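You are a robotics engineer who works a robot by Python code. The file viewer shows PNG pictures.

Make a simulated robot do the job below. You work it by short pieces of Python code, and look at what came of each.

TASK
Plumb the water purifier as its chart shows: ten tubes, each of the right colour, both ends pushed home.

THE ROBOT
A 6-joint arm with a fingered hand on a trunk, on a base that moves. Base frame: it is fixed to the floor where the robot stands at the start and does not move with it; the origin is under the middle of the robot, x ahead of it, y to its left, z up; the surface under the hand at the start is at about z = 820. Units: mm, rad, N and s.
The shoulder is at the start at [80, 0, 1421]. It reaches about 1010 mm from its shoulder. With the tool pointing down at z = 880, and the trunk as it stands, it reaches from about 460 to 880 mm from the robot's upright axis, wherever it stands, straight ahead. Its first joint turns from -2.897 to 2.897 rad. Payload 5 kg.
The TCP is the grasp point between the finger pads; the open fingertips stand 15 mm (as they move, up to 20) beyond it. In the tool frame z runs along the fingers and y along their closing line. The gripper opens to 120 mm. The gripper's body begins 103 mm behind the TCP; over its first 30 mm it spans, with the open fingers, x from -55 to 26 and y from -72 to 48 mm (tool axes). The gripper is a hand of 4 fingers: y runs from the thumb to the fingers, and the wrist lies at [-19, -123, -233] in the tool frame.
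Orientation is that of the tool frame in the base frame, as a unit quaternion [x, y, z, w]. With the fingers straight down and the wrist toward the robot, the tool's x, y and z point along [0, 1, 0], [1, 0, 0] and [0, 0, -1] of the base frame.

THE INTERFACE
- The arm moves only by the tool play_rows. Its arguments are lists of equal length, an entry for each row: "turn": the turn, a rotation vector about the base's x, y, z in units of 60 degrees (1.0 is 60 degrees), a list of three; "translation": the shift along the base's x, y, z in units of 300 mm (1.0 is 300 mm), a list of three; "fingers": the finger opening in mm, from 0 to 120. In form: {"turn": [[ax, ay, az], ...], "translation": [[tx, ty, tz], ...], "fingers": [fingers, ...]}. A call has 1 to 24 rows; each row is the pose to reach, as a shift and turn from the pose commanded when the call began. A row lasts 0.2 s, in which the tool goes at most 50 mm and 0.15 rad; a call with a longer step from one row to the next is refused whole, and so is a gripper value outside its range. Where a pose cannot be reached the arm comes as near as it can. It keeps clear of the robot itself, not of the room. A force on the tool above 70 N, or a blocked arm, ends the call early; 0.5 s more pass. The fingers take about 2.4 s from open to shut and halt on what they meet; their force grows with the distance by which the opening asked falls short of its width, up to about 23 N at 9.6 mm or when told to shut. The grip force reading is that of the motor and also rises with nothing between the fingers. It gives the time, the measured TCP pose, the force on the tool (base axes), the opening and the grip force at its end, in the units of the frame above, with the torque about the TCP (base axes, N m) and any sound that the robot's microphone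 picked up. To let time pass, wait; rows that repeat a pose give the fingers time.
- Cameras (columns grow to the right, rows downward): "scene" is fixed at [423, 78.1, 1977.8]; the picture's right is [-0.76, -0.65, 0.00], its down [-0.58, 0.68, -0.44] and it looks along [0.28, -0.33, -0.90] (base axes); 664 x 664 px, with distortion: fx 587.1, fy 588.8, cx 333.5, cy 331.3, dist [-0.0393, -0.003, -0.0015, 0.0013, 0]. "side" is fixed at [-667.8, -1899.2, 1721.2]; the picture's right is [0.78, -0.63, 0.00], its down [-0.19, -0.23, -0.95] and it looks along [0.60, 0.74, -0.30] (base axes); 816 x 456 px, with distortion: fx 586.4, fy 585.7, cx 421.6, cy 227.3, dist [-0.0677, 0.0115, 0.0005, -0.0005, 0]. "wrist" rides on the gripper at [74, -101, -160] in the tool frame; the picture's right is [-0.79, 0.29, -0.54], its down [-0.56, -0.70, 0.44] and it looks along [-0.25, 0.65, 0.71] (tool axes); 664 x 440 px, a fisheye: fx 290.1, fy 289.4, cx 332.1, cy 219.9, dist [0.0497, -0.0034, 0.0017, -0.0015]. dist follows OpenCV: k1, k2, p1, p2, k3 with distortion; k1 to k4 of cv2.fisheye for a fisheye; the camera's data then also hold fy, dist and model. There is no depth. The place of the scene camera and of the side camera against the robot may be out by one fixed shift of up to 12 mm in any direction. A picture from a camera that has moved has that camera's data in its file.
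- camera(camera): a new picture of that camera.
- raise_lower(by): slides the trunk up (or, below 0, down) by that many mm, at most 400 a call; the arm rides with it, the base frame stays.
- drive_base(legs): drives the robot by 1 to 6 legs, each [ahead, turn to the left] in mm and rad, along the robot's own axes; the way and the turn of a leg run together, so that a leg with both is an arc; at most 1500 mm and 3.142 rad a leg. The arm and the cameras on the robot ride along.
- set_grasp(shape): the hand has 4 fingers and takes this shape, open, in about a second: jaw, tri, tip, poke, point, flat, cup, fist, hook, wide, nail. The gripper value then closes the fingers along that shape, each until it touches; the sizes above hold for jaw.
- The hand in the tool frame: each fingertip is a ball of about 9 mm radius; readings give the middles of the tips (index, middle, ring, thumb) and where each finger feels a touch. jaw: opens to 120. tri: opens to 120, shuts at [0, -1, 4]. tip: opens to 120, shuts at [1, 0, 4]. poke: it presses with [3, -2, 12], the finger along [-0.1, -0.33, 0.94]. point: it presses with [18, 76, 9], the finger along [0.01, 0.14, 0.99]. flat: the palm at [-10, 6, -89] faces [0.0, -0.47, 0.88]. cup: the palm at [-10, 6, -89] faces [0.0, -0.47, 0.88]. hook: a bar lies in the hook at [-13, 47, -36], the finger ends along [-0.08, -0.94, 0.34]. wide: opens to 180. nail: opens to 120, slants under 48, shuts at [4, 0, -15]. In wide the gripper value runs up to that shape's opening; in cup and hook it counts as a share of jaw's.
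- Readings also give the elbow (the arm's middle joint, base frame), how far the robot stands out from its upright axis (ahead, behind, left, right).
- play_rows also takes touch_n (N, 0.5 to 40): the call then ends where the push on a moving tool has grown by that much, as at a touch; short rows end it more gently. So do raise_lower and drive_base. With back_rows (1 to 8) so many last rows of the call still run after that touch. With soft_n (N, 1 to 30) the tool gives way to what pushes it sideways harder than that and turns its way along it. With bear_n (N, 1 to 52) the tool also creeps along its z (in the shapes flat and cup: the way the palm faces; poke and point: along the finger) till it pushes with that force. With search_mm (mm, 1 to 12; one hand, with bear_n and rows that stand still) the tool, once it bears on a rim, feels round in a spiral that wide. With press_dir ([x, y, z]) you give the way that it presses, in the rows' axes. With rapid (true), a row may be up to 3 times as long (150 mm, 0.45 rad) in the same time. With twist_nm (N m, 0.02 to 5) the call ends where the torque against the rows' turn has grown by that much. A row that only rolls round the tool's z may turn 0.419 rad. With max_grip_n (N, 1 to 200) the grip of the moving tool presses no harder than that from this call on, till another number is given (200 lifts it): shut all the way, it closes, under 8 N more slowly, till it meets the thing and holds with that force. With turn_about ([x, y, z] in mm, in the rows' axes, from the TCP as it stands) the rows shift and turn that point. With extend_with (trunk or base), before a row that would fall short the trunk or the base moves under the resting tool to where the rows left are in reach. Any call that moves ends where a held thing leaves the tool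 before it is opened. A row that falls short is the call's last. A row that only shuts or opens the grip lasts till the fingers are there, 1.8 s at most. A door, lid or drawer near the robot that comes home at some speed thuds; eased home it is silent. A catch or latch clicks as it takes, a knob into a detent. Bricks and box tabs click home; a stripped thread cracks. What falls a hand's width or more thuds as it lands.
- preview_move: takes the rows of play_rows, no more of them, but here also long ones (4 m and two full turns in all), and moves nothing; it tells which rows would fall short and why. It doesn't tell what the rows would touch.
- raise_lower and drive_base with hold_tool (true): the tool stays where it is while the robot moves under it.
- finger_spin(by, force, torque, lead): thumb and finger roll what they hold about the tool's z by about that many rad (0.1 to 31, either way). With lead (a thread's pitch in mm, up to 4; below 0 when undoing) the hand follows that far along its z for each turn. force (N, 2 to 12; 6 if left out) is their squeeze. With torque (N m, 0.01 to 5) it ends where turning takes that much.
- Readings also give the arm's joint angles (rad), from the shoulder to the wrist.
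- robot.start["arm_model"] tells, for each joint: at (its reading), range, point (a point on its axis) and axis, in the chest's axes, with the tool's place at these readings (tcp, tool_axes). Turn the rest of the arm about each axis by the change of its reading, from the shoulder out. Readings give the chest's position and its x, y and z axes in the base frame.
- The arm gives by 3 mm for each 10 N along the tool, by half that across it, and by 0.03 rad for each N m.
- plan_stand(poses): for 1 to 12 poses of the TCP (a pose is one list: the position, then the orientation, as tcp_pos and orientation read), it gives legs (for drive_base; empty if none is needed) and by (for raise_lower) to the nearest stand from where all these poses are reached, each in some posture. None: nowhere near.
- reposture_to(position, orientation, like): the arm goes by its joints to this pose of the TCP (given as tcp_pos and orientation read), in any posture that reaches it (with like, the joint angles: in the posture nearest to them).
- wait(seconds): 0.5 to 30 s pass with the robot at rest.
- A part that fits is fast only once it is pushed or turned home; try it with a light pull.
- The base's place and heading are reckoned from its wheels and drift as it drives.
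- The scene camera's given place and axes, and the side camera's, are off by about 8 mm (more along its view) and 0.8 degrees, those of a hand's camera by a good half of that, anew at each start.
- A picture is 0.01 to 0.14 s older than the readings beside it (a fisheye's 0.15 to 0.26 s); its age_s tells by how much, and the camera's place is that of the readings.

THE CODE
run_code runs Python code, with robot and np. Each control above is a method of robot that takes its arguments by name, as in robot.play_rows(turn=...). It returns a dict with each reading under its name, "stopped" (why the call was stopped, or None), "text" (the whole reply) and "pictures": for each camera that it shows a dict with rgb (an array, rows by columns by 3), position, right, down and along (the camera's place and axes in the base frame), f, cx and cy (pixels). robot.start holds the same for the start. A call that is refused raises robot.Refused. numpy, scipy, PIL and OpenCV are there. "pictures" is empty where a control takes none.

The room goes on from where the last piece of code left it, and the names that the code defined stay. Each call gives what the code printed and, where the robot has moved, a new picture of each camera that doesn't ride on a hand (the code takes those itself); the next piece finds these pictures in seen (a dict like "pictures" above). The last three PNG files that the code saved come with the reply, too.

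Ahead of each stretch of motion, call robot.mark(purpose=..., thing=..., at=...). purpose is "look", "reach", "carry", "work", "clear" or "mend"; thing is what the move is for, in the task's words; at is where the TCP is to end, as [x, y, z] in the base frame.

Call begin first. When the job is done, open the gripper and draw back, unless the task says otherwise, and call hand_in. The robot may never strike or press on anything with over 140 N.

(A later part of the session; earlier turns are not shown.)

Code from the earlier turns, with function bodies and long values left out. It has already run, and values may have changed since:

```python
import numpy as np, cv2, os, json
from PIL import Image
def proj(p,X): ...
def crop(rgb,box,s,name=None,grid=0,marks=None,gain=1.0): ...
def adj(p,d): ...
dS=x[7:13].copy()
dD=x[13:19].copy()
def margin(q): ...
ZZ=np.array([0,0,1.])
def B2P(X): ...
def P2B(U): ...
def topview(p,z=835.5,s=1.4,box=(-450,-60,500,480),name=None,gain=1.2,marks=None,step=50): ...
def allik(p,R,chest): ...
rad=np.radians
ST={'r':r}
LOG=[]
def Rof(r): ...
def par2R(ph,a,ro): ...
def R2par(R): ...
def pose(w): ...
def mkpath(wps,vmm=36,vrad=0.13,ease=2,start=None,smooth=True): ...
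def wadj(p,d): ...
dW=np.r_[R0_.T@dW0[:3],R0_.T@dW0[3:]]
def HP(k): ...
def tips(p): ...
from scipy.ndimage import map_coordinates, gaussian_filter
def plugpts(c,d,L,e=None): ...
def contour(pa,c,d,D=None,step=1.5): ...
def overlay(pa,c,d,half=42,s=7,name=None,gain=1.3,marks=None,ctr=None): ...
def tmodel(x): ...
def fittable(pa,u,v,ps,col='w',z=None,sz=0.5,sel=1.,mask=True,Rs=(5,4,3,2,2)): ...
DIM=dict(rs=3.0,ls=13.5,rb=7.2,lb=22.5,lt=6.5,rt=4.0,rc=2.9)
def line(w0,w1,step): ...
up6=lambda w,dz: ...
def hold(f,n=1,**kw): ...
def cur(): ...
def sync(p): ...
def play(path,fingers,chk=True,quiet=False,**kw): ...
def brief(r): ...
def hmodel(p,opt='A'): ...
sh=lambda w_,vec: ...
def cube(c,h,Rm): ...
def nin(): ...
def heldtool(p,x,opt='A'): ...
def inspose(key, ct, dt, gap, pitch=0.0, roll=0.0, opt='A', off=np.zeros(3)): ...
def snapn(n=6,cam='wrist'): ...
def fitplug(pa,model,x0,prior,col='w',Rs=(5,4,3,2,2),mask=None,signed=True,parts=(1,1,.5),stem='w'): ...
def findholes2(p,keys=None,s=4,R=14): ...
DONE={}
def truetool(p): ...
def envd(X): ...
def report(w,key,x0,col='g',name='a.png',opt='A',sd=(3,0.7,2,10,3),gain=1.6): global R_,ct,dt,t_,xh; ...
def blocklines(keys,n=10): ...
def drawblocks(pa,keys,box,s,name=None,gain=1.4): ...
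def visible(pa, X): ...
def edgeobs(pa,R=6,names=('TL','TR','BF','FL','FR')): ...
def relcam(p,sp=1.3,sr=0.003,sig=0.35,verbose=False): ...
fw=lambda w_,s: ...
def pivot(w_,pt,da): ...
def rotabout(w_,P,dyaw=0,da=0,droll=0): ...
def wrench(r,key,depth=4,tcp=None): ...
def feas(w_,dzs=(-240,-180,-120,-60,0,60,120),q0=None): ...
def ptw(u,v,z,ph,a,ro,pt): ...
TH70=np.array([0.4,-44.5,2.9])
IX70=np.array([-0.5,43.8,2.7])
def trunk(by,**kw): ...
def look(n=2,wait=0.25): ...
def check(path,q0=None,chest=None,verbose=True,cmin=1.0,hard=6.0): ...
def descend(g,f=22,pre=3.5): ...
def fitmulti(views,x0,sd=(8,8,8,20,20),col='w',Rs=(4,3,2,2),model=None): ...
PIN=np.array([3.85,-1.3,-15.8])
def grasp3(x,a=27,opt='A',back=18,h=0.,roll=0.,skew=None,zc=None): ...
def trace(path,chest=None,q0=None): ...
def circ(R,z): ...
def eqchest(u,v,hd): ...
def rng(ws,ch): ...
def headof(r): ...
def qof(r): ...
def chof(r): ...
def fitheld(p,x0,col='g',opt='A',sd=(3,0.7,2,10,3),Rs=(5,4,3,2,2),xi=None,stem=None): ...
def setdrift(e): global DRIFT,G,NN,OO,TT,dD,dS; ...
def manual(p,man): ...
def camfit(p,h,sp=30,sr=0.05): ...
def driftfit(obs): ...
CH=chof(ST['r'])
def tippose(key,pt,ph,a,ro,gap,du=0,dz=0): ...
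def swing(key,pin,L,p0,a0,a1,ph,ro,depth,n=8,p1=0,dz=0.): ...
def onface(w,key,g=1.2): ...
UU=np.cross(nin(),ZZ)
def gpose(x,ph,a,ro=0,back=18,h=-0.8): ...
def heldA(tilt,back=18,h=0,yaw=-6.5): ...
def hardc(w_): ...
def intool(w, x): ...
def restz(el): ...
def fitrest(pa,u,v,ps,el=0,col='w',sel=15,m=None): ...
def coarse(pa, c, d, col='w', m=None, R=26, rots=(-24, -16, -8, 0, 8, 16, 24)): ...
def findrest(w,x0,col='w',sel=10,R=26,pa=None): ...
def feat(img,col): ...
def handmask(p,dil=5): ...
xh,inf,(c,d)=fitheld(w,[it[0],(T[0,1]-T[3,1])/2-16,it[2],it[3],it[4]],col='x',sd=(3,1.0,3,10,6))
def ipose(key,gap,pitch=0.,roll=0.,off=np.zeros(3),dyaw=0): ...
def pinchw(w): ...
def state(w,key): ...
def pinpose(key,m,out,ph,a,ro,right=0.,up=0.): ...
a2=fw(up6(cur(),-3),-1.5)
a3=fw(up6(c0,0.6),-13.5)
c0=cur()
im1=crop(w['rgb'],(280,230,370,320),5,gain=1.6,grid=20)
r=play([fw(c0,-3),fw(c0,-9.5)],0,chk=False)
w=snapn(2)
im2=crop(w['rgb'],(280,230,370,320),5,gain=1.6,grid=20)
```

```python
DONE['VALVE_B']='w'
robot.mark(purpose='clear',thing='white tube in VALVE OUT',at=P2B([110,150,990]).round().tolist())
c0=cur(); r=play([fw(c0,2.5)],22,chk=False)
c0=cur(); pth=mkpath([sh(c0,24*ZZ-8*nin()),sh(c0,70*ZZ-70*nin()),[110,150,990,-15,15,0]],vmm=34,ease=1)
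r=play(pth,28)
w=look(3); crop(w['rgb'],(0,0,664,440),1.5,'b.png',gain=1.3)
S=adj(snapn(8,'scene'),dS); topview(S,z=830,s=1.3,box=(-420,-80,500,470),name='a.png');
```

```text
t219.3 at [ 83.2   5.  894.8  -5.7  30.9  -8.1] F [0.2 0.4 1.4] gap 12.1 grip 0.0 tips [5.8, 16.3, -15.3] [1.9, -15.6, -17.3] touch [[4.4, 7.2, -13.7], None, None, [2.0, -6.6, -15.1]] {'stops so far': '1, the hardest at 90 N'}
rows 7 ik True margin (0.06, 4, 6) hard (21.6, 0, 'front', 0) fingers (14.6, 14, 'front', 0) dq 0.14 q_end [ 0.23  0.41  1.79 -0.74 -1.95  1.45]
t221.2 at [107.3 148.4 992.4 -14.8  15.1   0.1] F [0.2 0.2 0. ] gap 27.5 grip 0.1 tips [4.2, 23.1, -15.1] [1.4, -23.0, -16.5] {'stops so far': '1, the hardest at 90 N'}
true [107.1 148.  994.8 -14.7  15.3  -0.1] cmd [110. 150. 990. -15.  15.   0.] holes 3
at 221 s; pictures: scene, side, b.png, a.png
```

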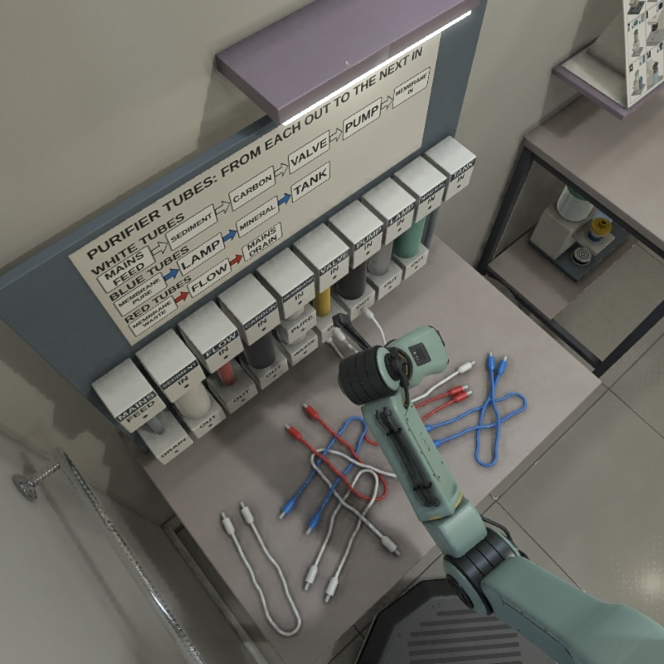

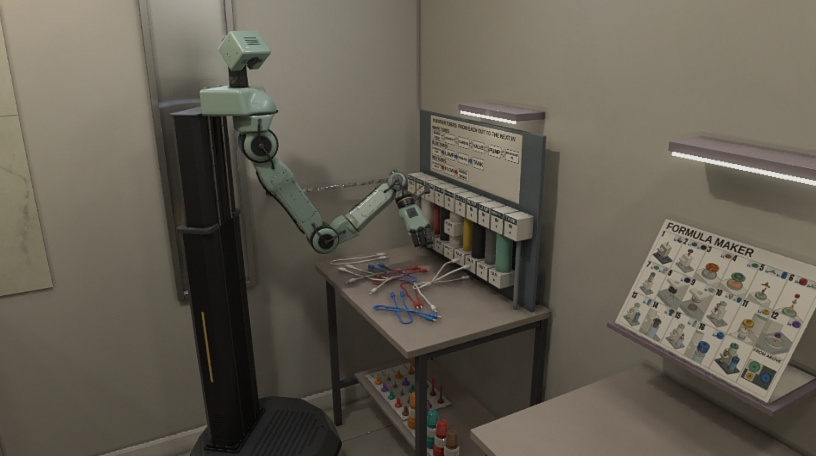

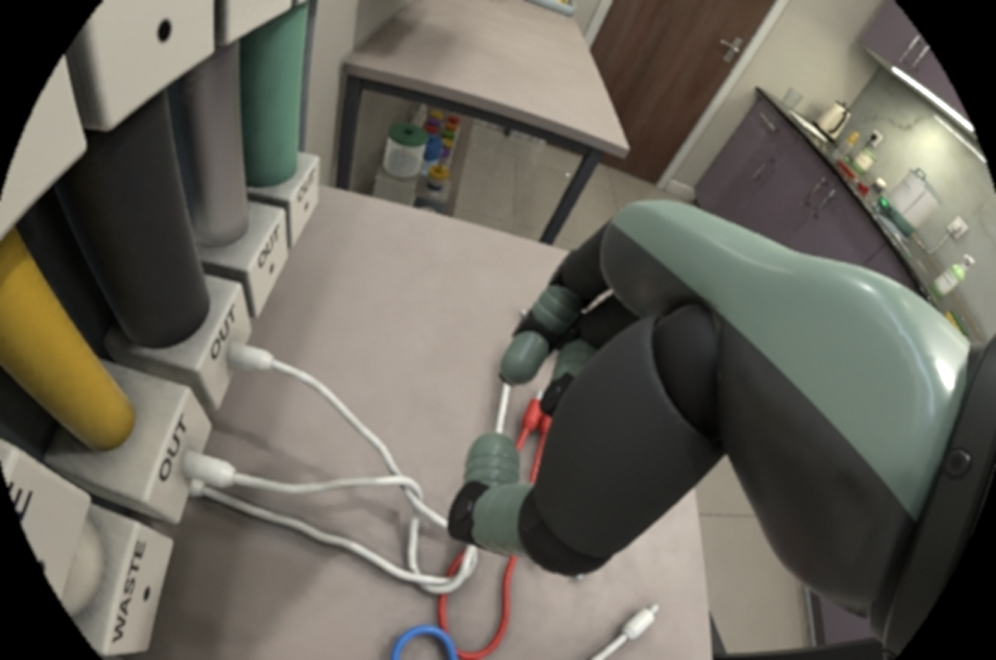

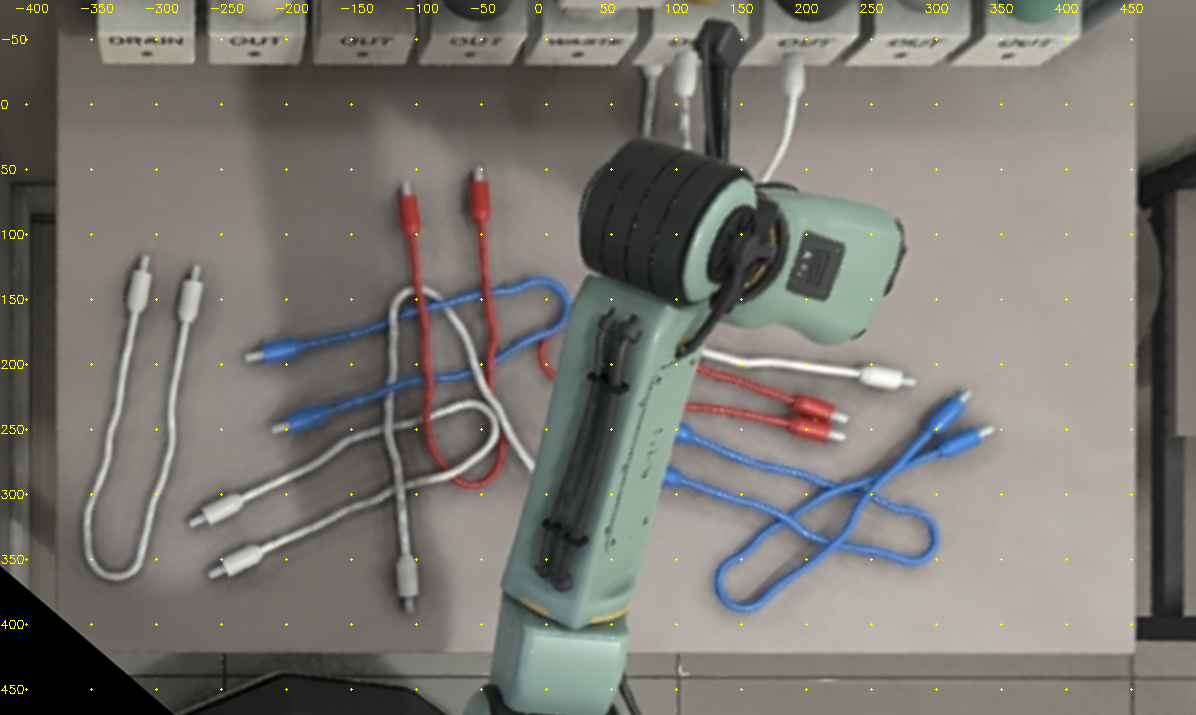

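```python
xa,inf=fittable(S,262,211,-95,mask=False,Rs=(3,2,2)); print(xa,inf['rms'])
dzs=np.arange(-120,141,20)
for ph in (-60,-70,-80,-90,-100):
    for a,ro in ((5,0),(15,0),(25,0),(15,7)):
        g=ptw(246,210,830.5,ph,a,ro,PIN); s=''
        for dz in dzs:
            q=allik(*pose(g),CH+[0,0,dz]); s+='   -- ' if q is None else f' {margin(q).min():.2f}j{margin(q).argmin()}'
        print(ph,a,ro,s)
topview(S,z=827,s=3,box=(120,120,420,420),name='a.png',step=20);
```

```text
[270.5  211.52 827.3  -99.19  -0.02] 0.43
-60 5 0  -0.11j4 -0.07j4 -0.02j4 0.02j4 0.07j4 0.13j4 0.19j4 0.25j4 0.33j4 0.42j2   --    --    --    -- 
-60 15 0  -0.03j4 0.01j4 0.05j4 0.09j4 0.14j4 0.19j4 0.24j4 0.29j4 0.35j4 0.42j4 0.48j5   --    --    -- 
-60 25 0  0.06j4 0.09j4 0.13j4 0.17j4 0.22j4 0.26j4 0.31j4 0.36j4 0.41j4 0.42j5 0.35j5 0.26j5   --    -- 
-60 15 7  -0.02j4 0.02j4 0.06j4 0.11j4 0.16j4 0.21j4 0.26j4 0.31j4 0.37j4 0.43j4 0.50j4 0.52j5 0.40j2   -- 
-70 5 0  -0.16j4 -0.11j4 -0.07j4 -0.01j4 0.04j4 0.10j4 0.17j4 0.26j4 0.21j2   --    --    --    --    -- 
-70 15 0  -0.10j4 -0.06j4 -0.01j4 0.03j4 0.08j4 0.14j4 0.20j4 0.26j4 0.34j4 0.33j2   --    --    --    -- 
-70 25 0  -0.02j4 0.01j4 0.05j4 0.10j4 0.14j4 0.19j4 0.25j4 0.30j4 0.29j5 0.22j5   --    --    --    -- 
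-70 15 7  -0.08j4 -0.04j4 0.01j4 0.05j4 0.10j4 0.15j4 0.21j4 0.27j4 0.33j4 0.40j4 0.38j5 0.29j2   --    -- 
-80 5 0  -0.19j4 -0.14j4 -0.09j4 -0.03j4 0.03j4 0.11j4 0.22j4   --    --    --    --    --    --    -- 
-80 15 0  -0.15j4 -0.10j4 -0.06j4 -0.00j4 0.05j4 0.12j4 0.19j4 0.26j5   --    --    --    --    --    -- 
-80 25 0  -0.09j4 -0.05j4 -0.00j4 0.04j4 0.10j4 0.15j4 0.20j5 0.14j5   --    --    --    --    --    -- 
-80 15 7  -0.13j4 -0.09j4 -0.04j4 0.01j4 0.06j4 0.12j4 0.18j4 0.24j4 0.29j5 0.24j5   --    --    --    -- 
-90 5 0  -0.21j4 -0.16j4 -0.09j4 -0.02j4 0.06j4 0.22j4   --    --    --    --    --    --    --    -- 
-90 15 0  -0.18j4 -0.13j4 -0.07j4 -0.01j4 0.06j4 0.15j4   --    --    --    --    --    --    --    -- 
-90 25 0  -0.14j4 -0.09j4 -0.04j4 0.02j4 0.09j4 0.05j5   --    --    --    --    --    --    --    -- 
-90 15 7  -0.17j4 -0.12j4 -0.07j4 -0.02j4 0.04j4 0.10j4 0.17j4 0.15j5 0.10j5   --    --    --    --    -- 
-100 5 0  -0.21j4 -0.14j4 -0.07j4 0.03j4   --    --    --    --    --    --    --    --    --    -- 
-100 15 0  -0.19j4 -0.13j4 -0.06j4 0.03j4 -0.01j5   --    --    --    --    --    --    --    --    -- 
-100 25 0  -0.15j4 -0.10j4 -0.03j4 -0.06j5   --    --    --    --    --    --    --    --    --    -- 
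-100 15 7  -0.19j4 -0.14j4 -0.08j4 -0.03j4 0.04j4 0.03j5 -0.00j5   --    --    --    --    --    --    --
at 221 s; pictures: a.png
```

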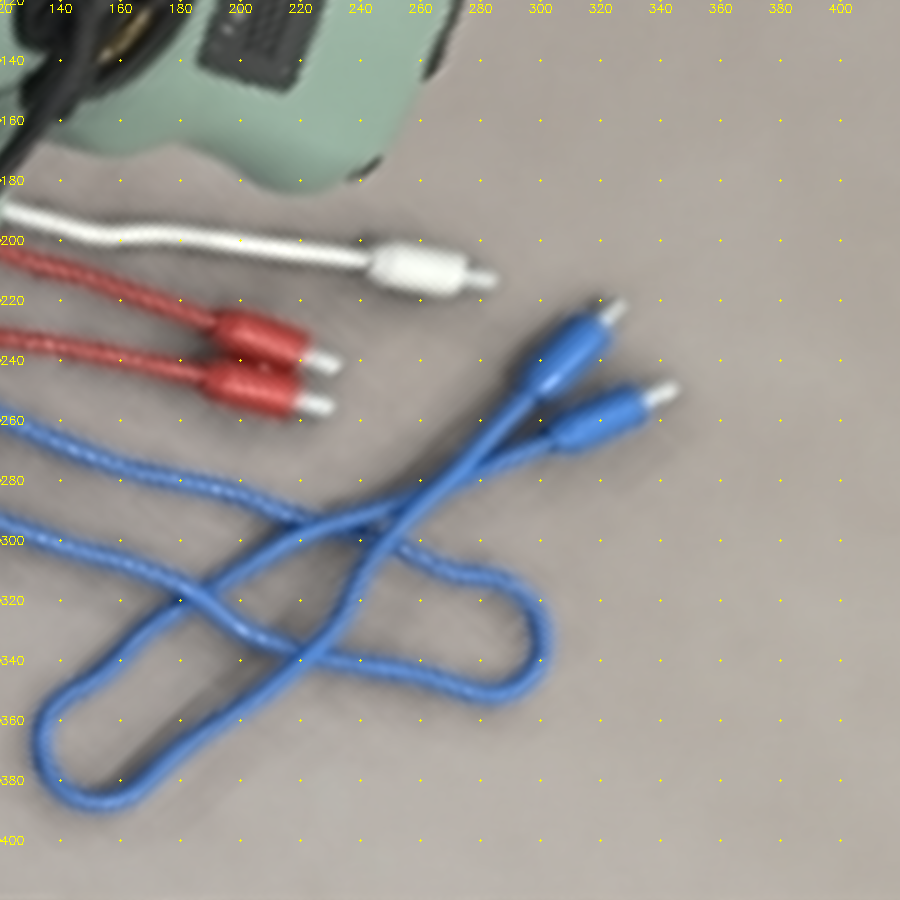

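```python
def tgrasp(x,ph,a,ro=0,back=17.5,zc=830.5):
    c,d=tmodel(x); P=c-back*d; U=B2P(P); return ptw(U[0],U[1],zc,ph,a,ro,PIN)
def relook(x,col,n=3,R=14,el=None,sel=2,name='a.png'):
    w=look(n); x0=np.array(x,float)
    if el is not None: x0[4]=el
    xx=findrest(w,x0,col=col,R=R,sel=sel); print('in tool',intool(w,xx)); ST['cmd']=w['true']
    if name: overlay(w['cam'],*tmodel(xx),name=name,gain=1.5,half=70,s=4,marks=list(proj(wadj(w,dW),tips(w)[[0,3]])))
    return w,xx
ST['cmd']=w['true']; g=tgrasp(xa,-82,14); pre=up6(g,19); print(g)
pth=mkpath([[200,150,930,-30,20,0],[245,195,868,-68,18,0],pre],vmm=36,vrad=0.14); ok,_=check(pth)
if ok:
    robot.mark(purpose='reach',thing='white tube, end for PUMP IN',at=P2B(g[:3]).round().tolist())
    r=play(pth,31,quiet=True); w,xa=relook(xa,'x')
```

```text
[253.49 210.   814.24 -82.    14.     0.  ]
rows 12 ik True margin (0.05, 4, 9) hard (53.2, 2, 'front', 11) fingers (19.2, 14, 'table', 11) dq 0.14 q_end [ 0.52  0.72  0.76 -0.52 -1.94  2.62]
t224.1 at [255.7 209.6 832.9 -82.1  13.8   0. ] F [ 1.1 -0.1 -0.4] gap 30.3 grip 0.0 tips [4.6, 25.8, -15.5] [2.3, -26.4, -17.0] {'stops so far': '1, the hardest at 90 N'}
true [256.6 211.6 832.8 -82.   13.9  -0. ] cmd [253.5 210.  833.2 -82.   14.    0. ] holes 0
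plug [272.  215.  827.3 -94.2  -0.5] score 18.7 0.83 76.0
in tool [16.1  3.3 21.6 14.4 12.2]
at 224 s; pictures: scene, side, a.png
```

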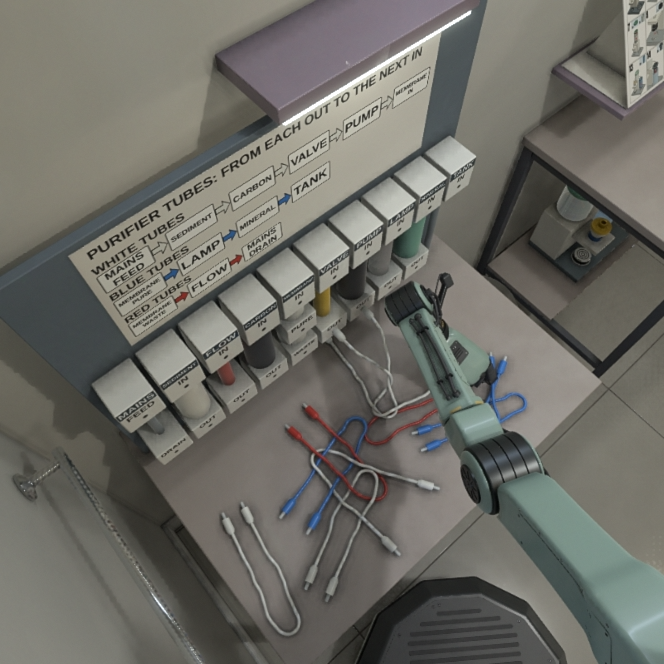

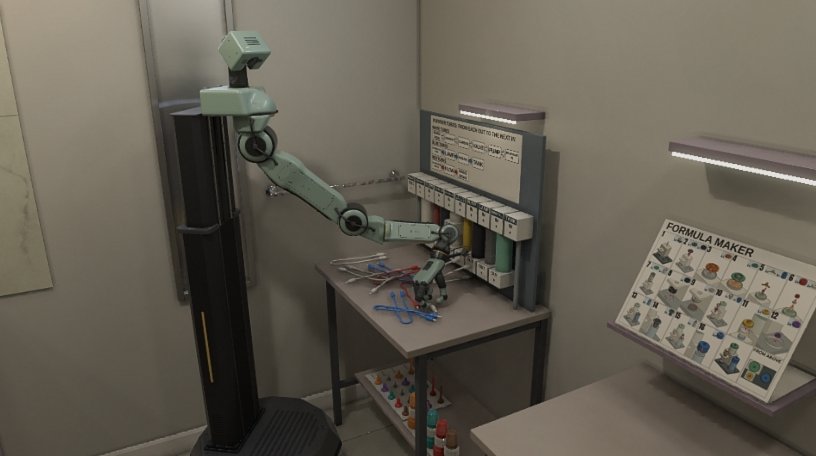

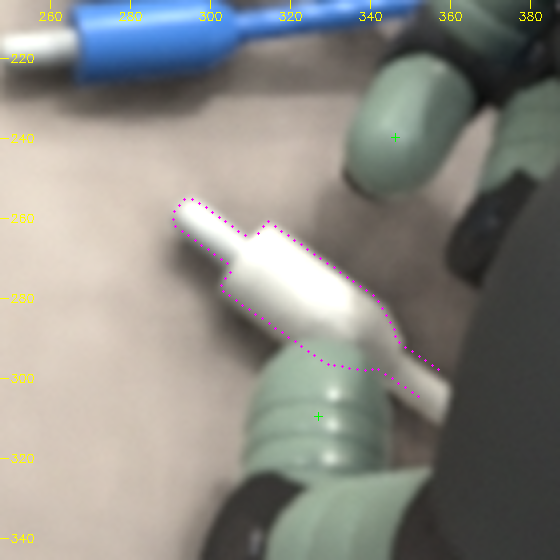

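```python
def tpick(g,f,grip=12):
    r=play(mkpath([up6(g,3.5)],vmm=10,ease=1),f,quiet=True)
    r=play(line(up6(g,3.5),up6(g,-5),1.4),f-5,touch_n=2.5,chk=False)
    r=hold(0,2,bear_n=3,press_dir=[0,0,-1],max_grip_n=grip); ST['cmd']=None; return r
def tipline(r): T=np.array(r['fingertips']); return np.degrees(np.arctan2(T[0,0]-T[3,0],T[0,1]-T[3,1]))
g=tgrasp(xa,-82,14); key='PUMP_T'; ct,dt=heldA(12,17.5,3); lk=ipose(key,42,2,0); print(lk)
def carry1(c0): return mkpath([c0+[0,-2,22,6,0,0],[225,140,885,-42,14,0],[175,80,985,-10,14,0],lk],start=c0,vmm=38,vrad=0.14,ease=1)
ok,_=check(carry1(g))
if ok:
    r=tpick(g,30)
    robot.mark(purpose='carry',thing='white tube, end for PUMP IN',at=P2B(fw(lk,56)[:3]).round().tolist())
    r=play(carry1(cur()),0,quiet=True)
    w=look(2); report(w,key,[17.5,0,3,10,-(0.7*tipline(r)+2.5)],col='x',name='b.png',sd=(3,0.7,2,10,1.2)); crop(w['rgb'],(0,0,664,440),1.5,'a.png',gain=1.2)
```

```text
[ 159.35   66.44 1095.62   -6.65   13.99    0.23]
rows 13 ik True margin (0.07, 4, 12) hard (24.4, 0, 'front', 8) fingers (11.8, 14, 'table', 0) dq 0.15 q_end [ 0.32  0.7   1.61 -0.67 -1.93  1.21]
t225.0 at [253.4 212.7 817.  -82.1  13.8   0. ] F [-0.3  0.6  0.1] gap 30.3 grip 0.1 tips [4.6, 25.8, -15.5] [2.3, -26.4, -17.0] {'stops so far': '1, the hardest at 90 N'}
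t226.7 at [253.2 213.2 813.7 -82.1  13.8   0. ] F [ 0.7 -0.9  1.8] gap 24.4 grip 0.1 tips [4.5, 21.9, -14.4] [3.7, -22.5, -16.7] touch [[-1.4, 15.3, -6.4], None, [-42.0, 30.7, -31.3], [-2.0, -14.7, -6.7]] STOP stopped in row 6: the force on the tool changed by as much as was asked; the commanded pose now lies on the ro {'stops so far': '1, the hardest at 90 N'}
t228.8 at [252.2 213.5 813.4 -82.1  14.    0.3] F [0.9 0.2 2.7] mean [0.2 0.2 2.9] gap 10.6 grip 12.0 tips [4.8, 11.8, -14.2] [3.4, -15.7, -17.6] touch [[3.9, 7.7, -14.2], None, None, [2.5, -9.0, -16.8]] {'stops so far': '1, the hardest at 90 N'}
t232.0 at [ 161.4   66.  1094.8   -6.8   14.1    0.1] F [ 0.   0.1 -0.2] gap 9.1 grip 5.6 tips [4.8, 11.8, -14.2] [2.8, -17.0, -17.1] touch [[4.1, 4.4, -12.1], None, None, [0.5, -8.6, -8.8]] {'stops so far': '1, the hardest at 90 N'}
true [ 159.8   66.3 1094.6   -6.6   14.    -0.1] cmd [ 159.4   66.4 1095.6   -6.6   14.     0.2] holes 3
held [17.5   0.03  2.83  9.84 -5.28] 0.99 3.0 | tip-hole (u,v,z) [ 0.6 41.8  0.2] yaw,pitch 1.2 4.2
at 232 s; pictures: scene, side, b.png, a.png
```

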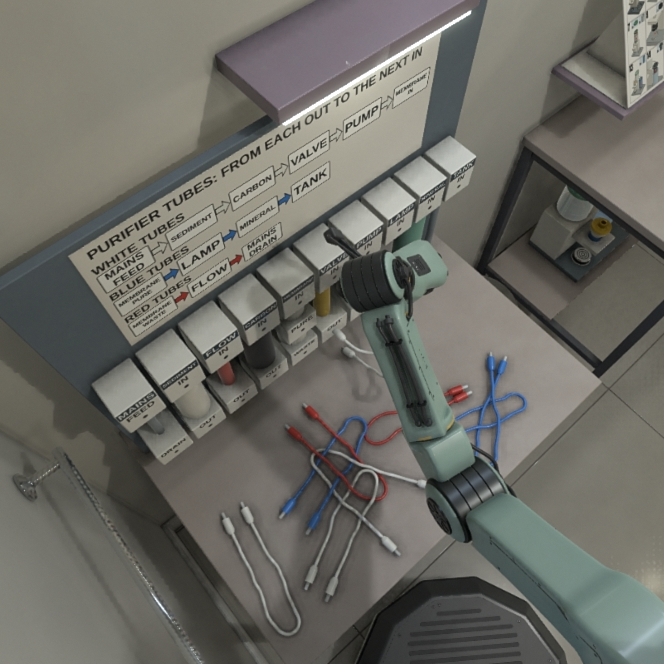

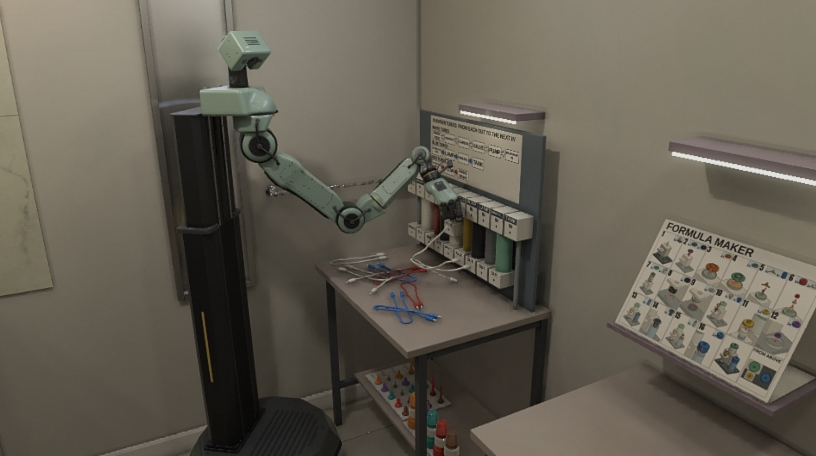

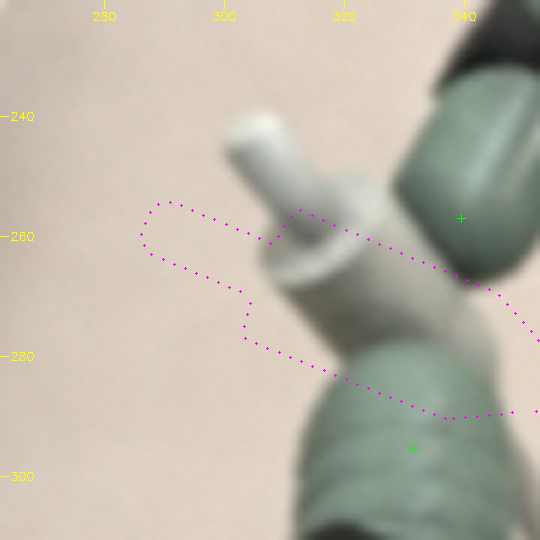

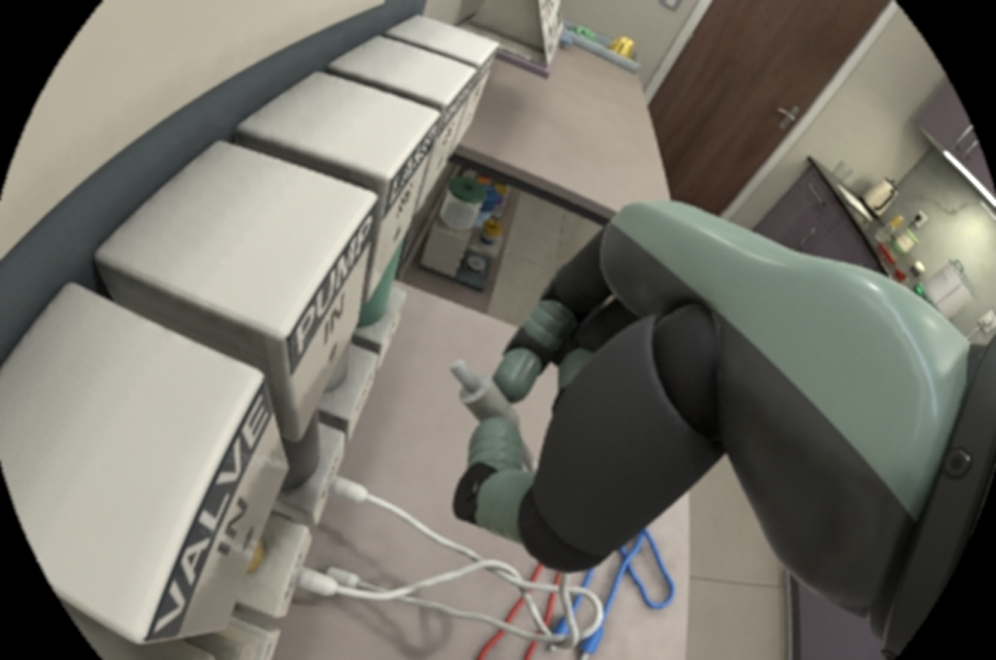

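```python
def fitheld2(w,x0,col='x',tilts=(-45,-35,-25,-15,-5,5,15,25,35),sd=(3,0.7,2,10,1.2),opt='A'):
    # coarse search over tilt/back/h by outline contrast, then the edge fit
    pa=wadj(w,dW); f=hmodel(w,opt); m=handmask(w,3).astype(float); img=gaussian_filter(w['rgb'].astype(float),(0.8,0.8,0))
    F=feat(img,'g' if col=='x' else col); Fs=feat(img,'g'); g=lambda A,Q:map_coordinates(A,[Q[...,1],Q[...,0]],order=1,mode='nearest'); best=(-1e9,)
    for t in tilts:
        x=np.array(x0,float); x[3]=t; c,d=f(x); L,n,part=contour(pa,c,d,step=2.5)
        for db in (-6,-4,-2,0,2,4,6):
            for dh in (-3,-1.5,0,1.5,3):
                x2=x+[db,0,dh,0,0]; Q=proj(pa,plugpts(*f(x2),L)); sc=np.where(part>0,g(F,Q-1.7*n)-g(F,Q+1.7*n),g(Fs,Q-1.7*n)-g(Fs,Q+1.7*n))
                sc=np.where(g(m,Q)>0.5,4,np.clip(sc,-15,30)); s=(sc*np.array([1.5,1,.2])[part]).mean()-0.02*abs(db)-0.05*abs(dh)
                if s>best[0]: best=(s,x2)
    return best
w=look(2); s,x0=fitheld2(w,[17.5,0,3,10,-5]); print(s,x0)
report(w,key,x0,col='g',name='b.png',sd=(3,0.7,2,10,2.5));
```

```text
true [ 159.4   66.4 1094.8   -6.6   14.1   -0. ] cmd [ 159.4   66.4 1095.6   -6.6   14.     0.2] holes 3
16.80393165519618 [ 19.5   0.    1.5 -25.   -5. ]
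held [ 18.95  -0.26   2.57 -27.52  -2.66] 0.67 47.0 | tip-hole (u,v,z) [ 0.6 47.1 20.7] yaw,pitch 2.2 38.0
at 232 s; pictures: b.png
```

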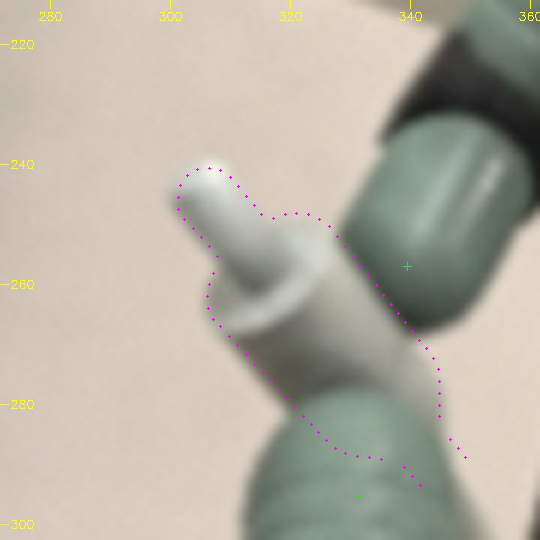

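```python
def lever(key,du=-18,a1=26,depth=4.5,p1=-3,ro=0,ph=-5):
    pin=ct-xh[0]*dt; L=xh[0]+DIM['ls']; c0=cur(); Dw=par2R(*c0[3:])@dt; p0=np.degrees(np.arcsin(Dw[2]))
    E=HP(key)+du*UU-20.6*ZZ   # point on the lower front edge
    def at(p,a,dep,dz):
        T=E+dep*nin()+(dz-2.85/np.cos(rad(p)))*ZZ; P=T-L*(np.cos(rad(p))*nin()+np.sin(rad(p))*ZZ); return ptw(*B2P(P),ph,a,ro,pin)
    app=mkpath([at(p0,c0[4],-14,-6),at(p0,c0[4],depth,-2.5)],vmm=18,ease=1)
    sw=np.array([at(p0+(p1-p0)*f,c0[4]+(a1-c0[4])*f,depth+1*f,0) for f in np.arange(1,8)/7])
    return app,sw
ST['cmd']=w['true']; app,sw=lever(key); ok,_=check(np.r_[app,sw]); print(app[-1],sw[-1])
robot.mark(purpose='mend',thing='white plug swung in the pinch: level it at the block edge',at=P2B(sw[-1][:3]).round().tolist())
r=play(np.r_[app,sw],0,chk=False)
r=hold(0,1,max_grip_n=200)
ct,dt=heldA(24,19,2.5,-(0.7*tipline(r)+2.5)); a1=ipose(key,12,0,0)
robot.mark(purpose='carry',thing='white tube, end for PUMP IN',at=P2B(fw(a1,26)[:3]).round().tolist())
r=play(mkpath([fw(cur(),-18),a1],vmm=16,ease=1),0,quiet=True)
w=look(2); s,x0=fitheld2(w,[19,0,2.5,20,-(0.7*tipline(r)+2.5)],tilts=(-10,0,10,20,30)); report(w,key,x0,col='g',name='b.png',sd=(3,0.7,2,10,1.2)); crop(w['rgb'],(0,0,664,440),1.5,'a.png',gain=1.2);
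```

```text
rows 13 ik True margin (0.09, 4, 0) hard (19.8, 9, 'front', 5) fingers (14.6, 13, 'front', 5) dq 0.06 q_end [ 0.29  0.64  1.59 -0.62 -1.7   1.4 ]
[ 142.07   14.7  1047.19   -5.     14.05    0.  ] [ 142.31   18.93 1074.04   -5.     26.      0.  ]
t235.5 at [ 143.9   19.  1068.3   -5.2   23.7    0.3] F [-0.4  0.3 -0.3] gap 0.1 grip 2.8 tips [6.2, 6.6, -13.7] [2.9, -9.9, -16.3] STOP stopped in row 13: the held thing left the tool; the commanded pose is now the measured one {'stops so far': '1, the hardest at 90 N'}
t236.3 at [ 143.7   19.3 1068.6   -5.1   23.7    0.3] F [-0.5 -0.5 -0.2] mean [-0.4  0.2 -0. ] gap 0.1 grip 22.7 tips [6.3, 6.0, -15.2] [3.3, -8.1, -17.5] {'stops so far': '1, the hardest at 90 N'}
t237.5 at [ 157.7   34.8 1096.6  -11.    24.1    0.3] F [-0.4 -0.9  0.9] gap 0.1 grip 22.8 tips [6.3, 6.0, -15.2] [3.3, -8.1, -17.5] {'stops so far': '1, the hardest at 90 N'}
true [ 157.8   33.9 1095.4  -10.6   24.     0.2] cmd [ 160.    35.3 1096.5  -11.1   24.     0. ] holes 0
held [ 13.53   0.01   4.15 -13.19 -10.89] 0.43 9.0 | tip-hole (u,v,z) [-1.7 18.7 15.2] yaw,pitch -2.4 34.0
at 238 s; pictures: scene, side, b.png, a.png
```

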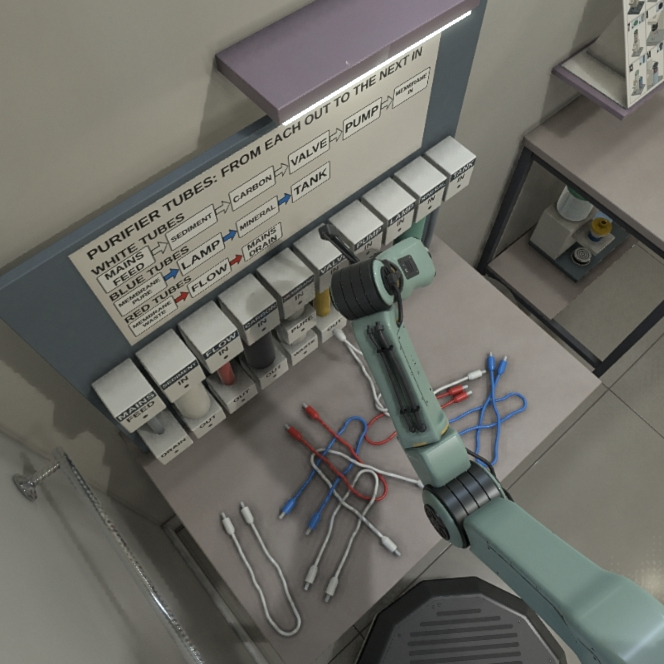

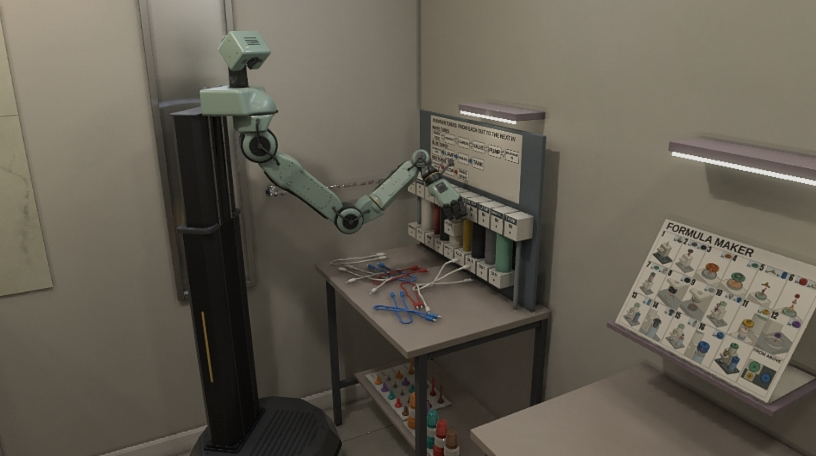

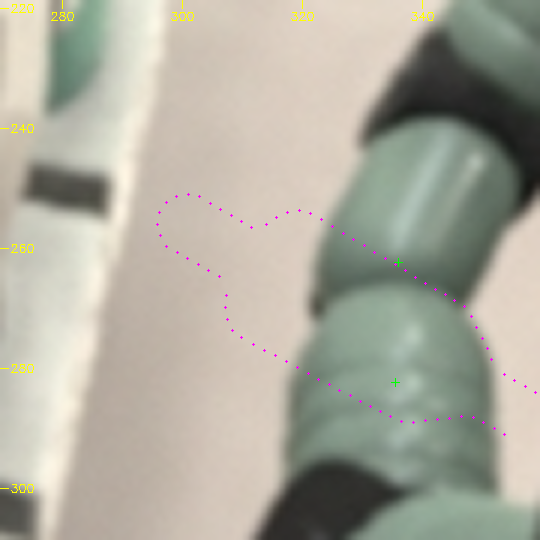

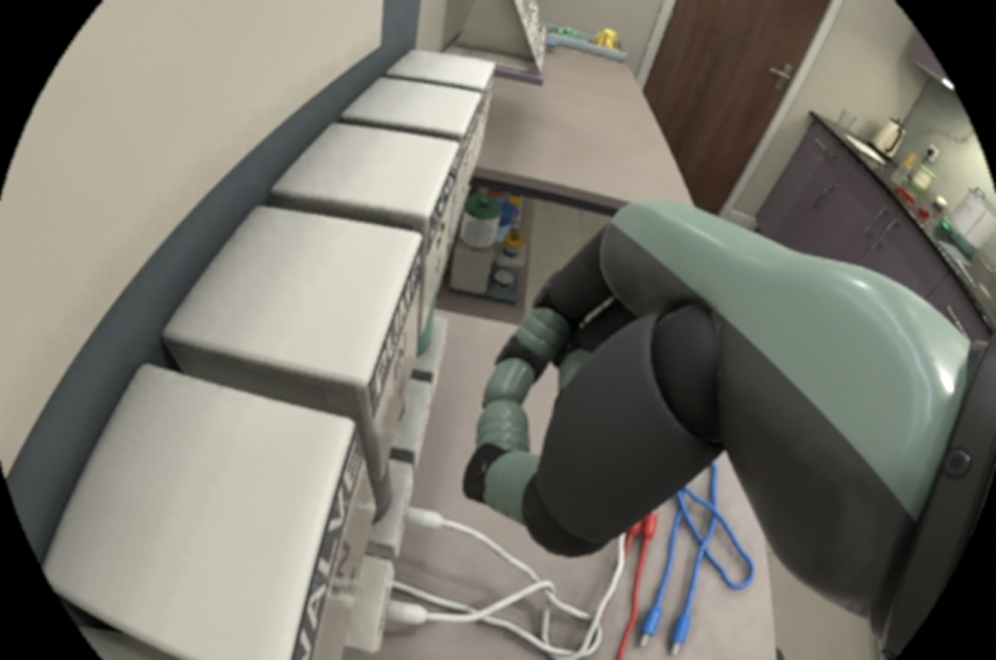

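```python
_play0=play
def play(path,fingers,chk=True,quiet=False,**kw):
    r=_play0(path,fingers,chk=chk,quiet=quiet,**kw)
    if r['stopped'] and ('left the tool' in r['stopped'] or 'touch_n' not in kw): raise RuntimeError(r['stopped'])
    return r
ST['cmd']=w['true']
S=adj(snapn(8,'scene'),dS); topview(S,z=827,s=2.6,box=(0,-40,420,400),name='a.png',step=20)
D=adj(snapn(10,'side'),dD); m=proj(D,P2B([150,130,850]))[0]; crop(D['rgb'],(m[0]-60,m[1]-45,m[0]+55,m[1]+45),8,'b.png',gain=1.6);
```

```text
at 238 s; pictures: a.png, b.png
```

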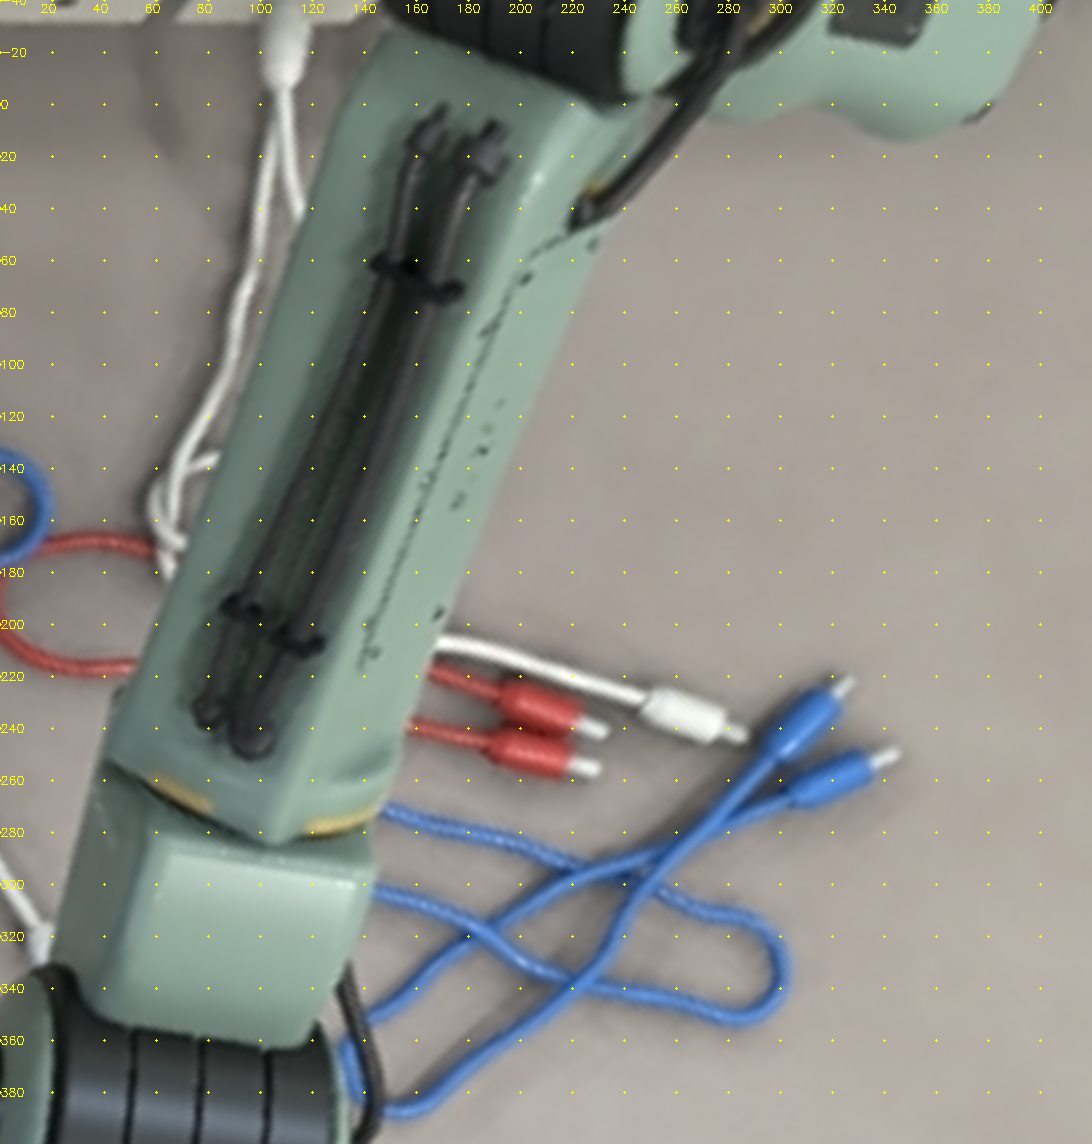

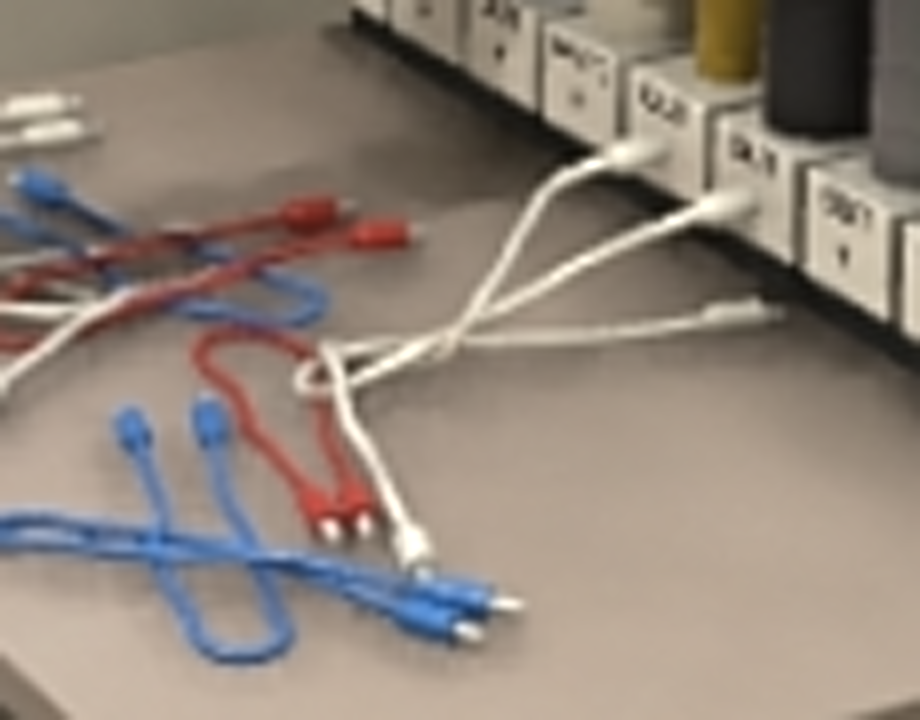

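```python
print(TH70,IX70)
seen_=set()
for l in LOG:
    if l.get('shape')=='nail' and not l.get('touch') and l['grasp_force']<1:
        k=int(l['finger_gap']/3)
        if k not in seen_: seen_.add(k); print(l['finger_gap'],l['fingertips'])
for l in LOG:
    if l.get('shape')=='nail' and l['finger_gap']>45: print(l['time'],np.r_[B2P(l['tcp_pos']),R2par(Rof(l))].round(0),l['finger_gap'],l.get('touch'))
xa,inf=fittable(S,275,240,-110,mask=False,Rs=(3,2,2)); print(xa,inf['rms'])
```

```text
[  0.4 -44.5   2.9] [-0.5 43.8  2.7]
26.9 [[4.1, 21.8, -14.7], [-11.8, -3.5, -55.9], [-33.7, -9.1, -66.2], [3.5, -24.0, -15.5]]
28.9 [[2.7, 24.2, -13.4], [-12.1, -4.2, -55.3], [-33.1, -8.5, -65.2], [1.6, -26.2, -16.1]]
36.2 [[2.8, 27.7, -13.9], [-12.1, -4.2, -55.3], [-33.1, -8.5, -65.2], [3.3, -27.9, -16.0]]
44.1 [[2.4, 31.0, -14.5], [-12.1, -4.2, -55.3], [-33.1, -8.5, -65.2], [3.3, -31.8, -18.0]]
50.6 [[1.7, 34.4, -11.0], [-12.1, -4.2, -55.3], [-33.1, -8.5, -65.2], [1.4, -36.1, -13.9]]
22.6 [[3.4, 19.5, -15.4], [-10.8, -4.9, -56.6], [-33.2, -7.5, -66.2], [2.7, -22.2, -16.6]]
20.4 [[4.1, 18.7, -13.6], [-11.7, -3.4, -56.9], [-33.3, -8.5, -66.3], [1.5, -20.2, -16.3]]
70.2 [[-0.5, 43.8, 2.7], [-11.3, -4.0, -54.7], [-32.2, -7.7, -65.3], [0.4, -44.5, 2.9]]
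86.1 [[-0.1, 52.8, 5.3], [-11.3, -4.3, -55.6], [-32.7, -8.2, -66.1], [1.7, -52.2, 3.2]]
88.0 [[0.4, 54.0, 5.4], [-11.3, -4.3, -55.6], [-32.7, -8.2, -66.1], [-0.2, -54.5, 2.5]]
33.1 [[4.7, 25.1, -14.4], [-10.8, -5.0, -56.3], [-33.0, -9.0, -65.2], [2.5, -27.1, -16.1]]
15.3 [[3.8, 16.9, -13.6], [-11.2, -4.0, -56.1], [-33.2, -7.8, -65.2], [3.9, -18.3, -16.2]]
30.3 [[4.6, 25.8, -15.5], [-11.8, -3.7, -54.4], [-32.8, -9.3, -66.0], [2.3, -26.4, -17.0]]
17.7 [ 75.  78. 839.  86.  27.  -0.] 50.6 None
18.7 [ 77.  93. 862.  86.  36.   0.] 50.6 None
90.3 [154. 136. 991.  29.  21.  -0.] 70.2 None
94.1 [311.  97. 883. -20.  10. -11.] 70.2 None
95.5 [305.  89. 848. -16.  20. -12.] 70.2 None
97.2 [306.  90. 845. -16.  20. -12.] 70.2 [None, None, None, [-8.6, -48.2, 12.4]]
99.3 [306. 177. 846. -16.  20. -12.] 70.2 None
122.9 [331. 112. 882.  89. -15.   0.] 86.1 None
125.0 [343. 118. 932.  89. -20.   0.] 88.0 None
[ 273.89  238.76  827.3  -109.91   -0.01] 0.37
at 238 s; pictures: none, as the robot has not moved
```

```python
def ixw(u,v,z,ph,a,ro): return ptw(u,v,z,ph,a,ro,IX70)
s0=ixw(255,253,833,-62,24,10); s1=ixw(269,190,833,-60,25,10); s2=ixw(268,146,833,-58,26,10)
pth=mkpath([fw(cur(),-45)+[10,0,-10,0,0,0],[215,160,940,-35,24,6],up6(s0,50),up6(s0,6)],vmm=38,vrad=0.14); ok,q=check(pth); ok2,_=check([s0,s1,s2],q0=q)
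if ok and ok2:
    robot.mark(purpose='mend',thing='white plug that fell: sweep it clear of the others',at=P2B(s2[:3]).round().tolist())
    r=play(pth,70,quiet=True)
    w=look(2); xa=findrest(w,xa,col='x',R=14,sel=2); print(B2P(tips(w)[0])); crop(w['rgb'],(200,120,460,360),3,'a.png',gain=1.2)
```

```text
rows 12 ik True margin (0.12, 4, 9) hard (68.1, 9, 'front', 0) fingers (28.3, 16, 'table', 11) dq 0.14 q_end [ 0.47  0.37  1.43 -0.62 -1.83  2.34]
rows 3 ik True margin (0.19, 4, 0) hard (52.7, 2, 'front', 2) fingers (22.1, 16, 'table', 2) dq 0.26 q_end [ 0.42  0.63  0.96 -0.62 -1.63  2.46]
t240.4 at [234.7 215.3 850.  -62.5  24.    9.7] F [ 0.1 -0.1  0.5] gap 70.7 grip 0.1 tips [-0.2, 44.2, 1.7] [0.9, -45.5, 1.5] {'stops so far': '1, the hardest at 90 N'}
true [234.4 217.8 848.6 -62.4  24.2   9.5] cmd [234.4 215.6 849.2 -62.   24.   10. ] holes 0
plug [ 273.3  241.   827.4 -105.5   -0.2] score 25.3 0.71 76.0
[254.89 255.95 839.7 ]
at 240 s; pictures: scene, side, a.png
```

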